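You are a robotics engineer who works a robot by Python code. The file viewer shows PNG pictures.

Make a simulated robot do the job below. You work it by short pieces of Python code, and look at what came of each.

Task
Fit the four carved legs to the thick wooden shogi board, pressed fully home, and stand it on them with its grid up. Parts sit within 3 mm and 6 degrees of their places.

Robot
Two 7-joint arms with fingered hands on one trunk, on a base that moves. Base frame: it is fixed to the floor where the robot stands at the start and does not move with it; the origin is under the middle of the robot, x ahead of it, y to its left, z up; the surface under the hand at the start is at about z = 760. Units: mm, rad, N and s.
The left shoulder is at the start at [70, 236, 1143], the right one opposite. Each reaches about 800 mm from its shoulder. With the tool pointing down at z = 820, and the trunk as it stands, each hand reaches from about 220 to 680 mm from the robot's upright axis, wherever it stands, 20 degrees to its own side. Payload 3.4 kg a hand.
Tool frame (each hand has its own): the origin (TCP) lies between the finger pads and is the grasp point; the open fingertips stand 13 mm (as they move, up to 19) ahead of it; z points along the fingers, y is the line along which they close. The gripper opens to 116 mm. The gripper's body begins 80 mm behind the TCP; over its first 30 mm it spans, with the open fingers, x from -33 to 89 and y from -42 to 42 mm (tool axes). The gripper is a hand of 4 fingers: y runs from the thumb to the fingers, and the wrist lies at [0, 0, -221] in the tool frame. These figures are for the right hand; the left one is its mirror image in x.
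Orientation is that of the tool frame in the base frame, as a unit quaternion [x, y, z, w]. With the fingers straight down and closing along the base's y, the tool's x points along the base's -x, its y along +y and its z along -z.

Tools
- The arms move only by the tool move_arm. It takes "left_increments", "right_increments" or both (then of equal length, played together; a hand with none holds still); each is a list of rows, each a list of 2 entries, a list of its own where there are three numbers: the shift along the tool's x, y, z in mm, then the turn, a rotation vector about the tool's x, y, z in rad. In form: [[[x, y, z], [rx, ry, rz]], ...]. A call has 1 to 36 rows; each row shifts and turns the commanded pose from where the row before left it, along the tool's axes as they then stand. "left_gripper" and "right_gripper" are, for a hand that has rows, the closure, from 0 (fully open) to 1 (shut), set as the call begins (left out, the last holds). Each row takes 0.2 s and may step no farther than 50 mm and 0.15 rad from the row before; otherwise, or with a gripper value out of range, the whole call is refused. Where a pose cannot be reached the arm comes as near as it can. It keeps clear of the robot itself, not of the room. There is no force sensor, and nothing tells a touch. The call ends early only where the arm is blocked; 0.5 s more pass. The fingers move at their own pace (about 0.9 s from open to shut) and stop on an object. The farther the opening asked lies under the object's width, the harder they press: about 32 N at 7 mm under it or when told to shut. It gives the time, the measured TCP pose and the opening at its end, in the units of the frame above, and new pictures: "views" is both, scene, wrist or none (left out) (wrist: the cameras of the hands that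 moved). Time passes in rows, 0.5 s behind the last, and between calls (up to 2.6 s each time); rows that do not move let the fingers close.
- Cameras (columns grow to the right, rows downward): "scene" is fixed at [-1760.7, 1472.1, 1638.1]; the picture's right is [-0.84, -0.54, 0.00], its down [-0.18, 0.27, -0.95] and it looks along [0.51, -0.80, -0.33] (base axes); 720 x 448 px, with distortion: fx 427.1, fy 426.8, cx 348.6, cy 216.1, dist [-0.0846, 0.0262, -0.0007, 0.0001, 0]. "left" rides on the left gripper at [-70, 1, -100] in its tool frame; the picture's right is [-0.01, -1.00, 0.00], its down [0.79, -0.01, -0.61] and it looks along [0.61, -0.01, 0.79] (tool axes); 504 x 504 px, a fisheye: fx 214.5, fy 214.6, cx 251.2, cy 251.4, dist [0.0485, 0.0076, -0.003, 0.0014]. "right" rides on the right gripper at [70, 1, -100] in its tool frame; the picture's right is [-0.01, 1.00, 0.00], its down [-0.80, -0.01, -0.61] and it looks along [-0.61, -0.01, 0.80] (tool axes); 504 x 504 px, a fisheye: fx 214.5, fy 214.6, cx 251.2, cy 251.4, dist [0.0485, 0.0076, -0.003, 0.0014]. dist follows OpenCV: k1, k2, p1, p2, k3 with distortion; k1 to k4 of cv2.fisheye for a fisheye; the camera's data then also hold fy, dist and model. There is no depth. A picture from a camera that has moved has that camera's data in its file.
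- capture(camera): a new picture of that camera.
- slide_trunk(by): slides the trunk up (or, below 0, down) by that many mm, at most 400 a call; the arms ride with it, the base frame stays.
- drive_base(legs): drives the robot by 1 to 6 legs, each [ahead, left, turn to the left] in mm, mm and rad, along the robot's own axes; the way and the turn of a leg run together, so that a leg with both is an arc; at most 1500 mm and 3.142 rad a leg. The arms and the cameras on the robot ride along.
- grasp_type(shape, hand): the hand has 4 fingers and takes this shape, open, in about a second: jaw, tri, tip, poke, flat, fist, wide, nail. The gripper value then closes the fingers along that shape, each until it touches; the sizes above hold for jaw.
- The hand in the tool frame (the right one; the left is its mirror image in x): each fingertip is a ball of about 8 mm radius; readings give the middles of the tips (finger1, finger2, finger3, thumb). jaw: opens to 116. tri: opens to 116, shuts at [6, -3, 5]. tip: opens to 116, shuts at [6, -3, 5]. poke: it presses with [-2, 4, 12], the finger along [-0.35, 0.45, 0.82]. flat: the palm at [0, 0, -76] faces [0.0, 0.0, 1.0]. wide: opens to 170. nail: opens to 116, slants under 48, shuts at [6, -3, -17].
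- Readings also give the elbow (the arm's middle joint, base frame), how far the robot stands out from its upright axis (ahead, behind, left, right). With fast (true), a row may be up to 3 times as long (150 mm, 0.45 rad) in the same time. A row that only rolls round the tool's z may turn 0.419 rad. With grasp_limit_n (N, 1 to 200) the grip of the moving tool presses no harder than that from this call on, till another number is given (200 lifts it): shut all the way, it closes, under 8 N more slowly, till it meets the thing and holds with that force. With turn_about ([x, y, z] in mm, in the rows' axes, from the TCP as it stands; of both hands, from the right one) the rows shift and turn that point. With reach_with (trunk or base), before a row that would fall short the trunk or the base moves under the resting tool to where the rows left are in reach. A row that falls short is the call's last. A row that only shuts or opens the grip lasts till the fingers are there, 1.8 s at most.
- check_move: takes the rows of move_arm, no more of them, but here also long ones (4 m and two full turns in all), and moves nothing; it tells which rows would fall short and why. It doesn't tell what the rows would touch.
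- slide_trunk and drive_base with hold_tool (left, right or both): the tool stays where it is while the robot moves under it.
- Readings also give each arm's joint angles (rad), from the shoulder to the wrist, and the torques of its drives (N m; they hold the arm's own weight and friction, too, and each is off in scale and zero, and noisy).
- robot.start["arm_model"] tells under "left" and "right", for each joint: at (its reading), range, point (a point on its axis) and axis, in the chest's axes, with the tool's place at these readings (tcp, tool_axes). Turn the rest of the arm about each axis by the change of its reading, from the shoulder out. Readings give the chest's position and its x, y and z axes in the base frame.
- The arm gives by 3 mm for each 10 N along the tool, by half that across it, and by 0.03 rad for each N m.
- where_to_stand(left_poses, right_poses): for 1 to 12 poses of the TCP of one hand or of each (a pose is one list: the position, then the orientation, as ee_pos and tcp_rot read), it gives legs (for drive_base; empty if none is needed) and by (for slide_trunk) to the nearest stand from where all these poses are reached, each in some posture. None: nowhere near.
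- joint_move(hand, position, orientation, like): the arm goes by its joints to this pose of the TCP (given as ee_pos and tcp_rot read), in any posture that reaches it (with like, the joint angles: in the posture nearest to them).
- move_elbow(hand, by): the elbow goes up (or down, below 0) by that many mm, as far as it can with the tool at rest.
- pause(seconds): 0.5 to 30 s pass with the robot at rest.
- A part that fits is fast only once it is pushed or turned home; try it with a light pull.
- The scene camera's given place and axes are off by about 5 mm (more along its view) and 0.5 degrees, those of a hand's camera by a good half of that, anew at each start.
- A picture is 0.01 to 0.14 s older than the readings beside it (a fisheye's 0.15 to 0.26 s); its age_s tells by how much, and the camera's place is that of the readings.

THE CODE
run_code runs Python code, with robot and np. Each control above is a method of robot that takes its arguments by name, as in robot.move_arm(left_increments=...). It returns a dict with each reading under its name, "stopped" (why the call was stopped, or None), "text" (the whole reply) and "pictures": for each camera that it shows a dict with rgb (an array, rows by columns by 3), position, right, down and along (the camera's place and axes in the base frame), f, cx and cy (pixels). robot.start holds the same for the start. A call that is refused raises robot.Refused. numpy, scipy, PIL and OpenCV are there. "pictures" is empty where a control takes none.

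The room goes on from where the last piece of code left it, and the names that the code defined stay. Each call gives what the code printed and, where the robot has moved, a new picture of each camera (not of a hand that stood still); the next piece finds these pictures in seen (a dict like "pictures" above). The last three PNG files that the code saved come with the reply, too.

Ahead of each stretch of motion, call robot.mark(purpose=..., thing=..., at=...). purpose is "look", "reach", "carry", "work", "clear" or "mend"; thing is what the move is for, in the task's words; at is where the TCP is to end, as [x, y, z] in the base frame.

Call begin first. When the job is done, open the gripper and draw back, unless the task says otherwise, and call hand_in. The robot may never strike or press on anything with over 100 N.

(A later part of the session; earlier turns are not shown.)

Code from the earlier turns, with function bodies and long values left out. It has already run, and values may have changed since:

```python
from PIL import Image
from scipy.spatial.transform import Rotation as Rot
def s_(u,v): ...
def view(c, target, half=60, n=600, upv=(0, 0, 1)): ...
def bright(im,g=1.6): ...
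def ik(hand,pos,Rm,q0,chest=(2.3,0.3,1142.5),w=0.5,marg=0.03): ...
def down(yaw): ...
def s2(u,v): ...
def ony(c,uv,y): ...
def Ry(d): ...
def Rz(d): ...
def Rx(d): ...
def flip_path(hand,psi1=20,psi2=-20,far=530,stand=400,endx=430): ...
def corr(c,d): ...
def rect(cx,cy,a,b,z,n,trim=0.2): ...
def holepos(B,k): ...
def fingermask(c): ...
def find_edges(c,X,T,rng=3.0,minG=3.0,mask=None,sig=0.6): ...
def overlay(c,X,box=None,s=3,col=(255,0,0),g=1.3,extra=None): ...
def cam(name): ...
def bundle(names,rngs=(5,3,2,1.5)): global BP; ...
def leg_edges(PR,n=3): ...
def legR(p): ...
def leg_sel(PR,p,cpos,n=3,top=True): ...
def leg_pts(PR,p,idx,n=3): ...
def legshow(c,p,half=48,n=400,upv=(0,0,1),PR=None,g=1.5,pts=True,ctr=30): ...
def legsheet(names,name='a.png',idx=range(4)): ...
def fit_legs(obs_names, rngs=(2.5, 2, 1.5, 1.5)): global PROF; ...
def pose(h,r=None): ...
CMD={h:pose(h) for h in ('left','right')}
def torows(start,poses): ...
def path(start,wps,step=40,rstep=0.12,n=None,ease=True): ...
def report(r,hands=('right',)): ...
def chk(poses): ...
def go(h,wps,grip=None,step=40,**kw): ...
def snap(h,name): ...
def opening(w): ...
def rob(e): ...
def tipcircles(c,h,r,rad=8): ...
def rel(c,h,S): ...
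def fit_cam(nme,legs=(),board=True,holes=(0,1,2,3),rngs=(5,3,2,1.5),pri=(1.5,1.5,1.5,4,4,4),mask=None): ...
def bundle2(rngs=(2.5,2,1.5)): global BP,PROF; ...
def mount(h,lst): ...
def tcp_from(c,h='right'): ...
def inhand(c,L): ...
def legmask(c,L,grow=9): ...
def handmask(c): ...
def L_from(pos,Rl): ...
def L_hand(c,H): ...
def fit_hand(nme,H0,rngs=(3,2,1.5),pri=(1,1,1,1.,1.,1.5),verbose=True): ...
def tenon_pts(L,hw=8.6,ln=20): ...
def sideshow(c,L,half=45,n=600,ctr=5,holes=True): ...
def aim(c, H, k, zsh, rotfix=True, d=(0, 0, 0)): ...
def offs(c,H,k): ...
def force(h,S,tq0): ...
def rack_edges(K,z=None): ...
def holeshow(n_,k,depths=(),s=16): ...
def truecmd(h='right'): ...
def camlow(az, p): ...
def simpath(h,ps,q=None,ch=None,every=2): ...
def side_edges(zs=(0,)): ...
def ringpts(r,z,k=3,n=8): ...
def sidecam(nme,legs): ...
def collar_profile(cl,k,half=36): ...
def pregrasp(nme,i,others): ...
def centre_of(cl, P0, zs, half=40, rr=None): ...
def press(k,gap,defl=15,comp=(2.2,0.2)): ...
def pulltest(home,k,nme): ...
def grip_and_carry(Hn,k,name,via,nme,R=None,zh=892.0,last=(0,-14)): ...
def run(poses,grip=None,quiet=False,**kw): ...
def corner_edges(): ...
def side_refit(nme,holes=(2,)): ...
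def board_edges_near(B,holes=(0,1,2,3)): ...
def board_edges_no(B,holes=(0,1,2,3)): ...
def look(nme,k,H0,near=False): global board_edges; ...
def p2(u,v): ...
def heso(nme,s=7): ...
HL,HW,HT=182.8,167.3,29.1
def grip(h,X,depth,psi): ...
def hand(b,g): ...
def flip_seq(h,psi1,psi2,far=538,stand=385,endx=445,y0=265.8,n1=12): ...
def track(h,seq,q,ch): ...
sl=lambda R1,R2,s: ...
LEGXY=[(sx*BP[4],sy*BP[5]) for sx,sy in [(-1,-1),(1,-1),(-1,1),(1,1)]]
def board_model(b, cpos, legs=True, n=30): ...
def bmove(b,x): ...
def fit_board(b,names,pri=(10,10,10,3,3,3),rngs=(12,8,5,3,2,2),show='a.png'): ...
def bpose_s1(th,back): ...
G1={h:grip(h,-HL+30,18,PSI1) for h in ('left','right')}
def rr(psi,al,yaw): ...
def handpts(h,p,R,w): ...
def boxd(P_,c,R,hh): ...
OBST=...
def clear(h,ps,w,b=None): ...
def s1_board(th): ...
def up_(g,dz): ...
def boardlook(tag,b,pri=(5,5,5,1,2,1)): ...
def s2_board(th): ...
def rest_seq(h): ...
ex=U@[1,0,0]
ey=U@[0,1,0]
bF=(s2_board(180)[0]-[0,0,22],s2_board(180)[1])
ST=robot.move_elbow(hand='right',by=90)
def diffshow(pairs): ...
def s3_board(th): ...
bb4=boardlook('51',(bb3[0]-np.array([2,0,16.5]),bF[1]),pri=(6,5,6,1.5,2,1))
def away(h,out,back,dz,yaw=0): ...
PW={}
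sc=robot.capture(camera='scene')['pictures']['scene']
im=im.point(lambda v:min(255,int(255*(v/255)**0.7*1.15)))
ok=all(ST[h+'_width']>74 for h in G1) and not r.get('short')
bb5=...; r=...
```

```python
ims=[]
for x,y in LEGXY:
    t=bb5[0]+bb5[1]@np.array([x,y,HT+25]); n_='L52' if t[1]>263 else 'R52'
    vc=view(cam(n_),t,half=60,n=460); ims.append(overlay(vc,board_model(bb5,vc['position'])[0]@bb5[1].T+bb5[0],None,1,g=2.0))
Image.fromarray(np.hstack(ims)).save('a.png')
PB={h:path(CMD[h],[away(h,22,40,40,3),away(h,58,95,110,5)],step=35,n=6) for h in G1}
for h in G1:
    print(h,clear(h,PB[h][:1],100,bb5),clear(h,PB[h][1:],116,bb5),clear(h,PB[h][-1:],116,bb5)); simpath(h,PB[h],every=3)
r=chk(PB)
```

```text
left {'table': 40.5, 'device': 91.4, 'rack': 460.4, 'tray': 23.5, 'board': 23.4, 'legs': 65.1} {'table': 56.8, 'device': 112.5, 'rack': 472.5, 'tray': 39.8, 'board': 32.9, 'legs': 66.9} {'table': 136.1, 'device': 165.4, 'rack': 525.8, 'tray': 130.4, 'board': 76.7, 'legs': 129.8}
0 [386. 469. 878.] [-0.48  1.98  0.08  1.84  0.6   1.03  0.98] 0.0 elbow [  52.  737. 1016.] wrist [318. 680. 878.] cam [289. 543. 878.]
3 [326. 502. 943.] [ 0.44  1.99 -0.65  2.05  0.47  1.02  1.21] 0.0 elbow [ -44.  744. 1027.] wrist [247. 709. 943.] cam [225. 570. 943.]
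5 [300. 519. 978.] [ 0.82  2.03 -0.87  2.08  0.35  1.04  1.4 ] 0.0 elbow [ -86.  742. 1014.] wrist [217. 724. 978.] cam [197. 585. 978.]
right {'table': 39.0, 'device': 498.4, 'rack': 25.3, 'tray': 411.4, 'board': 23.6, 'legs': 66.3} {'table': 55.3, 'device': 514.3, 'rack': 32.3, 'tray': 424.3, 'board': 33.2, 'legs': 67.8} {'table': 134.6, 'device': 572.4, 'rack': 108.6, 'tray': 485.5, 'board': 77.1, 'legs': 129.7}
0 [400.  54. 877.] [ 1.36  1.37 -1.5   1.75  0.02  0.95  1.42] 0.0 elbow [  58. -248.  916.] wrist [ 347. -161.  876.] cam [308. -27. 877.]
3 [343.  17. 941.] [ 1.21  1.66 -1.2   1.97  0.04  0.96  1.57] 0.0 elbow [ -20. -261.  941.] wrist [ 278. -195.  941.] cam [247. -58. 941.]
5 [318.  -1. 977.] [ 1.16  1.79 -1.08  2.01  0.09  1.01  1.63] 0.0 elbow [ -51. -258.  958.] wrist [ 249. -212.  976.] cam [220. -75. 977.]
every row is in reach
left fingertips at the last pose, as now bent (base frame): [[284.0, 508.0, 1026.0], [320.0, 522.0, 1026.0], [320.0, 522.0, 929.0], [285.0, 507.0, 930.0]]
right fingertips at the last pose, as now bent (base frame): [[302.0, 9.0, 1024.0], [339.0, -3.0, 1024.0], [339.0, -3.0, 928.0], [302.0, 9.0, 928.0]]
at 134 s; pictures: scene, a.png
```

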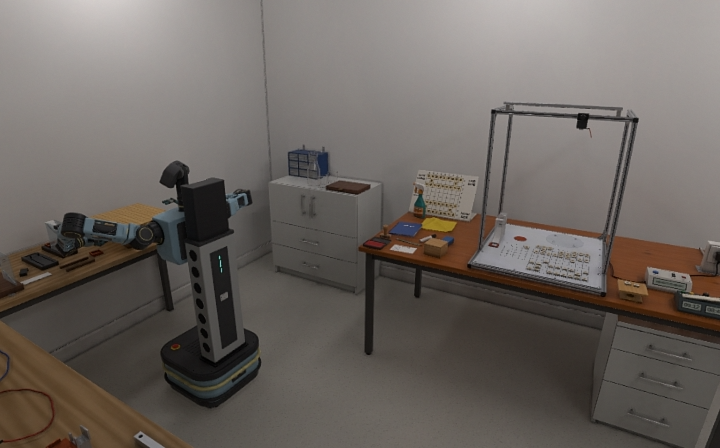

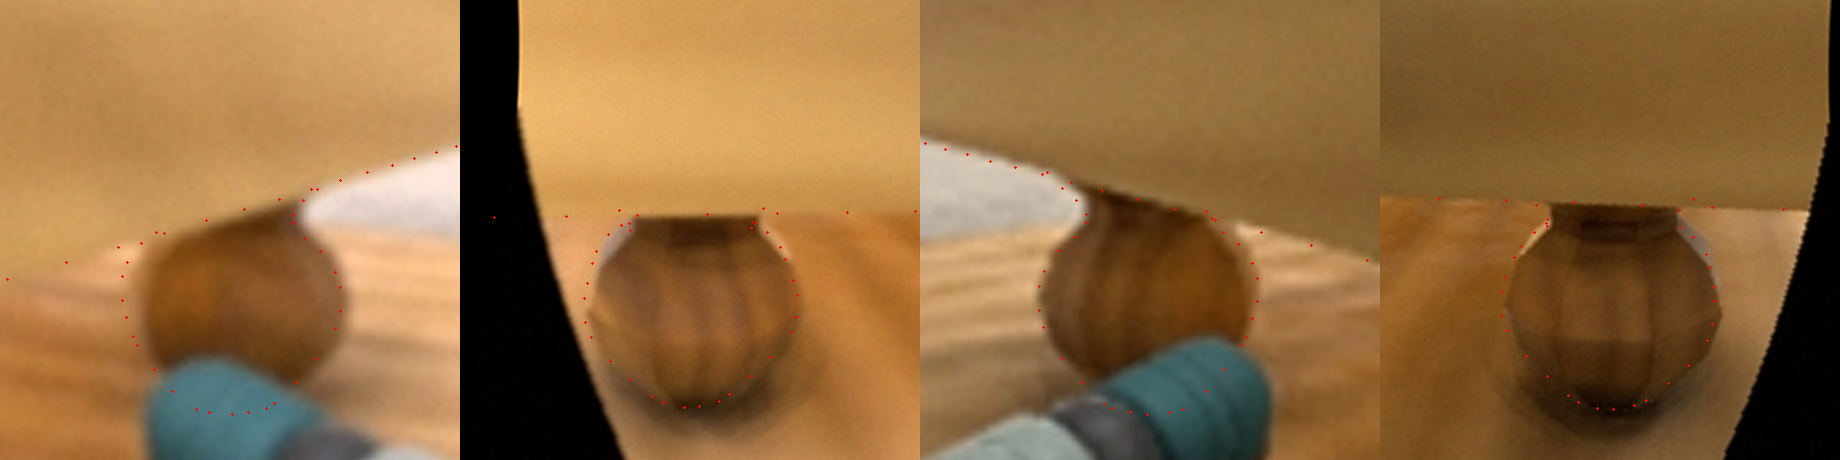

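```python
robot.mark(purpose='clear',thing='shogi board',at=[round(float(v)) for v in PB['right'][-1][0]])
r=run(PB,0.0)
bb6=boardlook('53',bb5,pri=(4,4,3,1,1,1.5))
print(bb6[0], np.degrees(Rot.from_matrix(bb6[1]@bF[1].T).as_rotvec()))
Image.fromarray(np.hstack([overlay(v_,board_model(bb6,v_['position'])[0]@bb6[1].T+bb6[0],None,1,g=1.5) for v_ in [view(cam(n_),bb6[0]-[40,0,10],half=330,n=900) for n_ in ('L53','R53')]])).save('a.png')
sc=robot.capture(camera='scene')['pictures']['scene']
s0=robot.start['pictures']['scene']['rgb']
def cr(a): return np.array(Image.fromarray(a).crop((0,170,240,320)).resize((960,600),Image.LANCZOS).point(lambda v:min(255,int(255*(v/255)**0.7*1.15))))
Image.fromarray(np.hstack([cr(s0),cr(sc['rgb'])])).save('b.png')
```

```text
left pos [299.1 517.9 977. ] err [-0.58 -0.89 -1.02] rot err deg [-0.24 -0.05  0.35] w 115.9
   q [0.347, 2.344, -0.672, 2.1, 0.77, 1.243, 1.058] tq [3.07, 3.66, 5.05, -3.12, 0.95, 0.36, 0.09] 
   tips [[-18.9, 65.7, 5.8], [18.7, 65.7, 4.5], [19.5, -65.5, 5.1], [-19.5, -66.8, 4.9]] elbow [-61.7, 694.7, 1103.8]
right pos [318.1  -1.  976.3] err [ 0.25  0.49 -0.22] rot err deg [-0.07  0.09  0.34] w 115.9
   q [1.73, 1.758, -1.559, 2.007, -0.059, 1.018, 1.768] tq [3.77, -3.2, 5.41, 0.47, 1.13, -0.12, 0.14] 
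   tips [[18.9, 66.5, 4.6], [-18.6, 66.8, 4.7], [-18.6, -65.9, 4.5], [19.1, -66.0, 5.1]] elbow [-46.5, -259.0, 926.6]
t 135.7 stopped None chest [-91.6, 251.5, 928.1]
R53 185 med 0.15 [ 0.14 -1.49 -0.93 -1.   -0.66  3.02]
L53 187 med 0.1 [ 0.35  0.07  1.68  4.17 -3.83 -1.22]
board [452.18 264.13 858.5 ] euler zyx-ish [-0.18 -0.15  0.18] axes X [-0.9995, -0.0328, -0.0018] Y [-0.0328, 0.9995, 0.0]
left [[160.1, 246.9, -184.5], [125.3, 261.3, -184.4], [124.5, 260.4, -53.2], [161.1, 247.0, -52.0]]
right [[158.5, -249.9, -184.6], [123.2, -262.3, -184.8], [123.7, -262.6, -52.1], [159.0, -249.5, -52.1]]
[452.18 264.13 858.5 ] [ 0.   -0.1  -0.12]
at 136 s; pictures: scene, right, left, a.png, b.png
```

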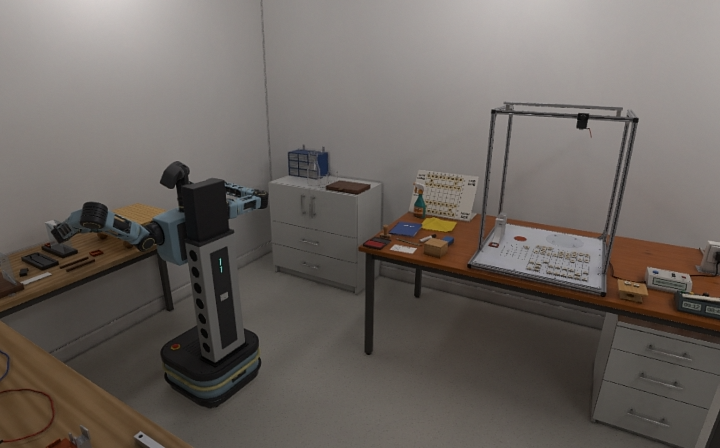

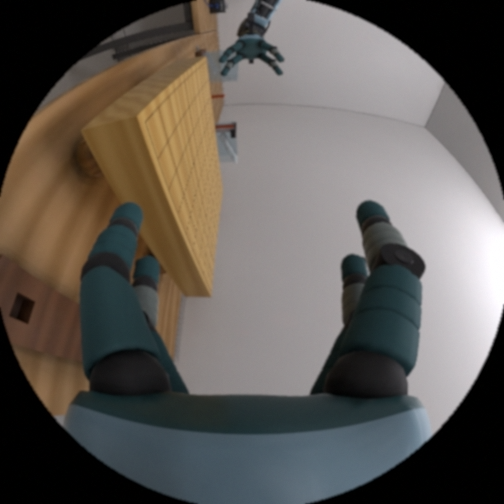

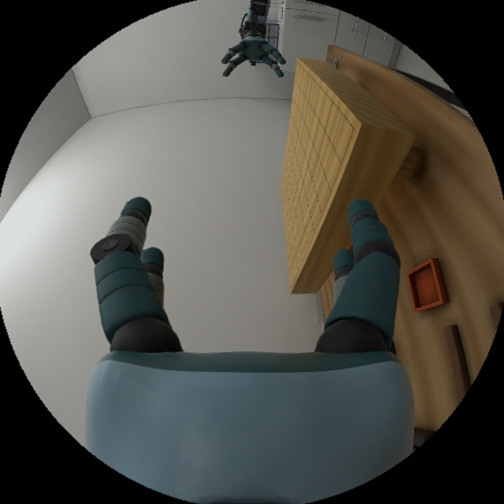

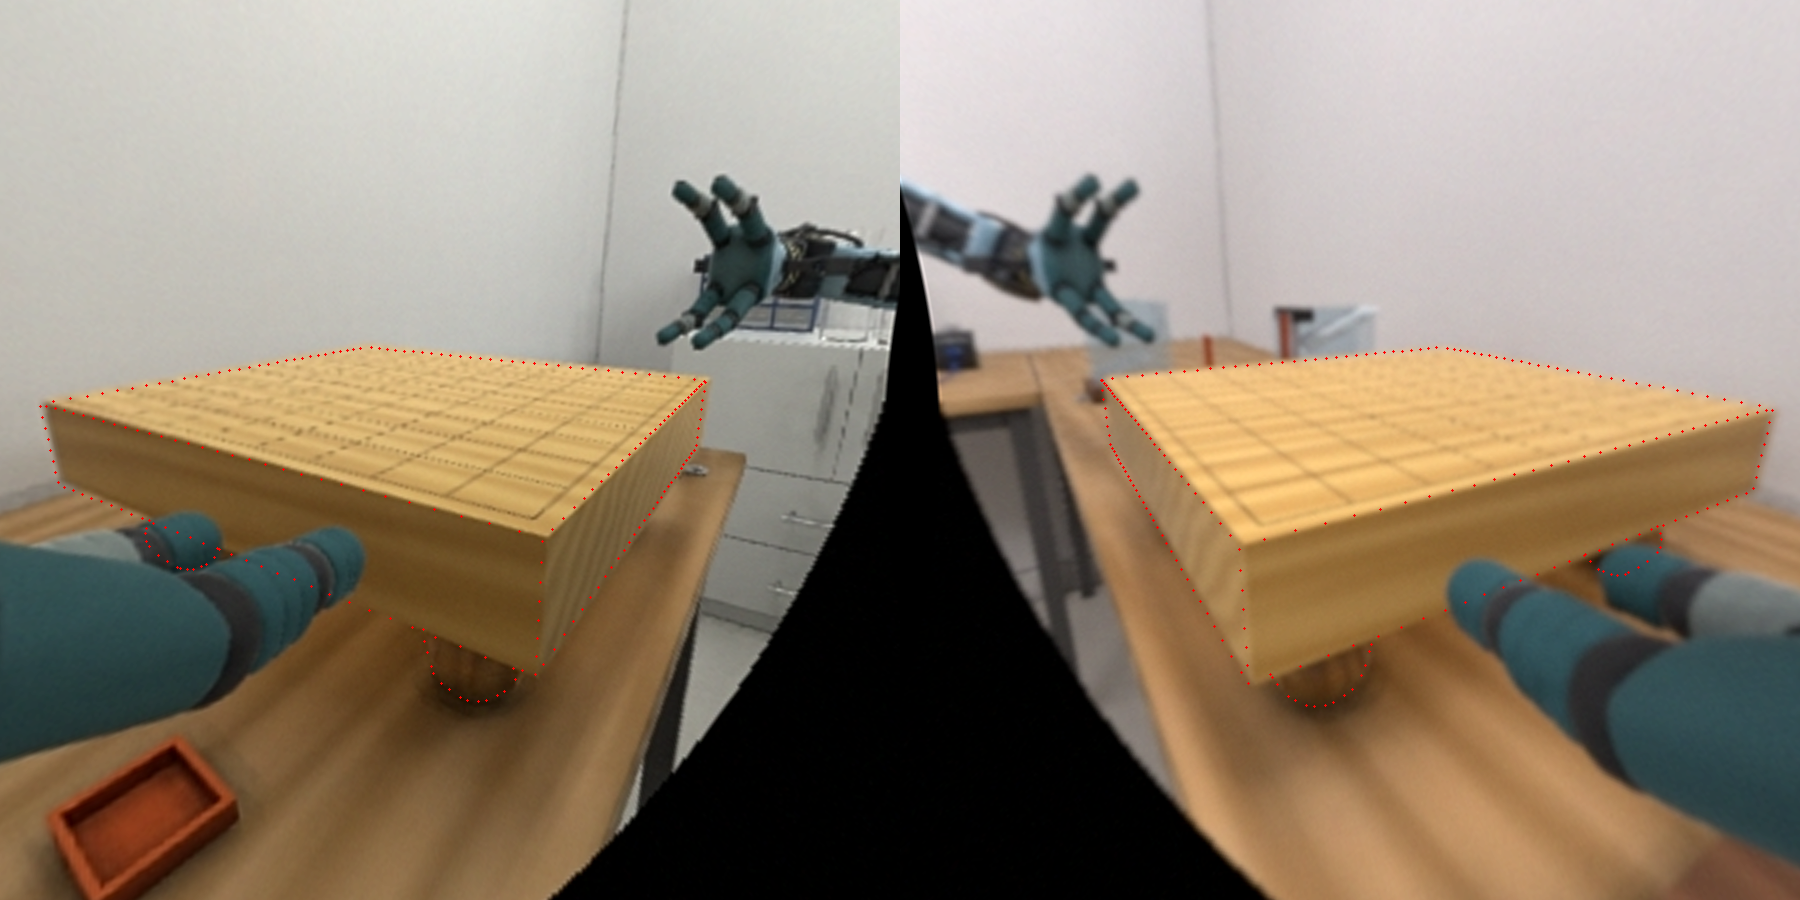

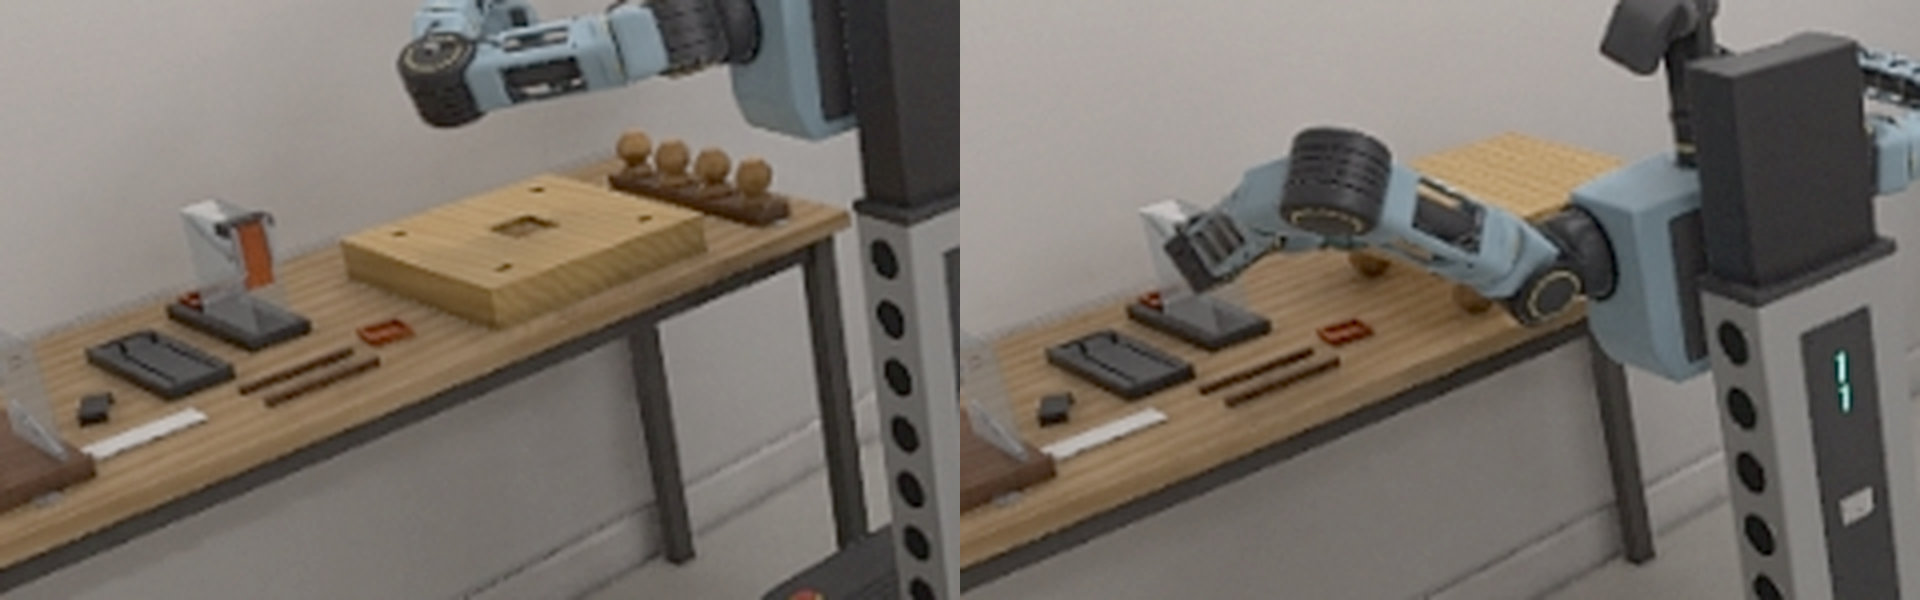

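```python
def boxedges(o,n=30):
    c,R,hh=o; P=[]
    for a in range(3):
        b_,c_=[i for i in range(3) if i!=a]
        for s1 in (-1,1):
            for s2 in (-1,1):
                for t in np.linspace(-1,1,n if hh[a]>50 else 6):
                    v=np.zeros(3); v[a]=t; v[b_]=s1; v[c_]=s2; P.append(c+R@(v*hh))
    return np.array(P)
v1=view(cam('R53'),[380,-30,780],half=170,n=800); v2=view(cam('L53'),[400,520,770],half=170,n=800)
Image.fromarray(np.hstack([overlay(v1,boxedges(OBST['rack']),None,1,g=1.8),overlay(v2,boxedges(OBST['tray']),None,1,g=1.6)])).save('a.png')
```

```text
at 136 s; pictures: a.png
```

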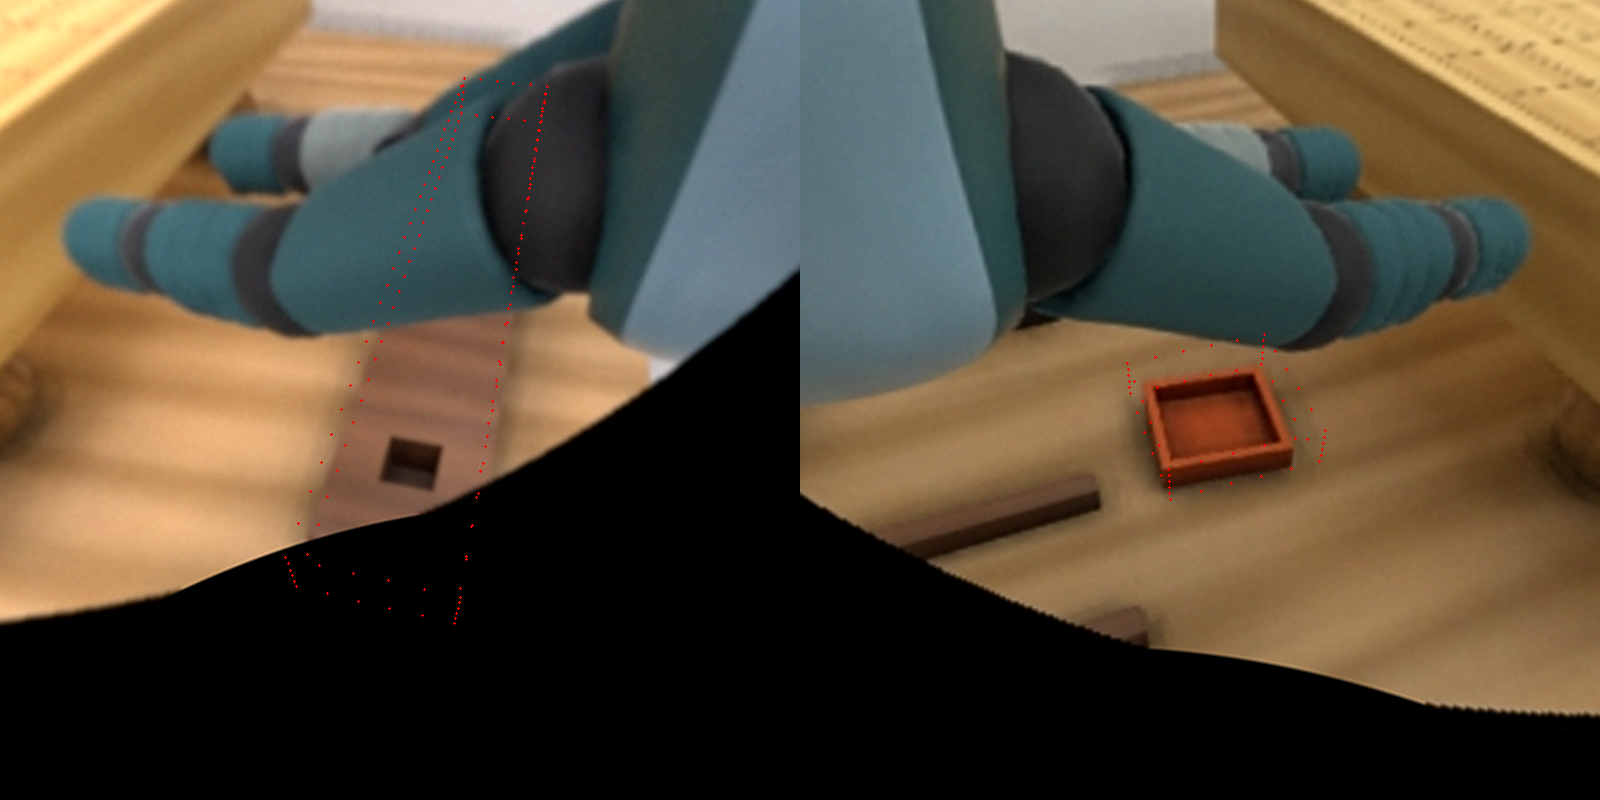

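Request:
hand_in()

```text
Handed in.
```

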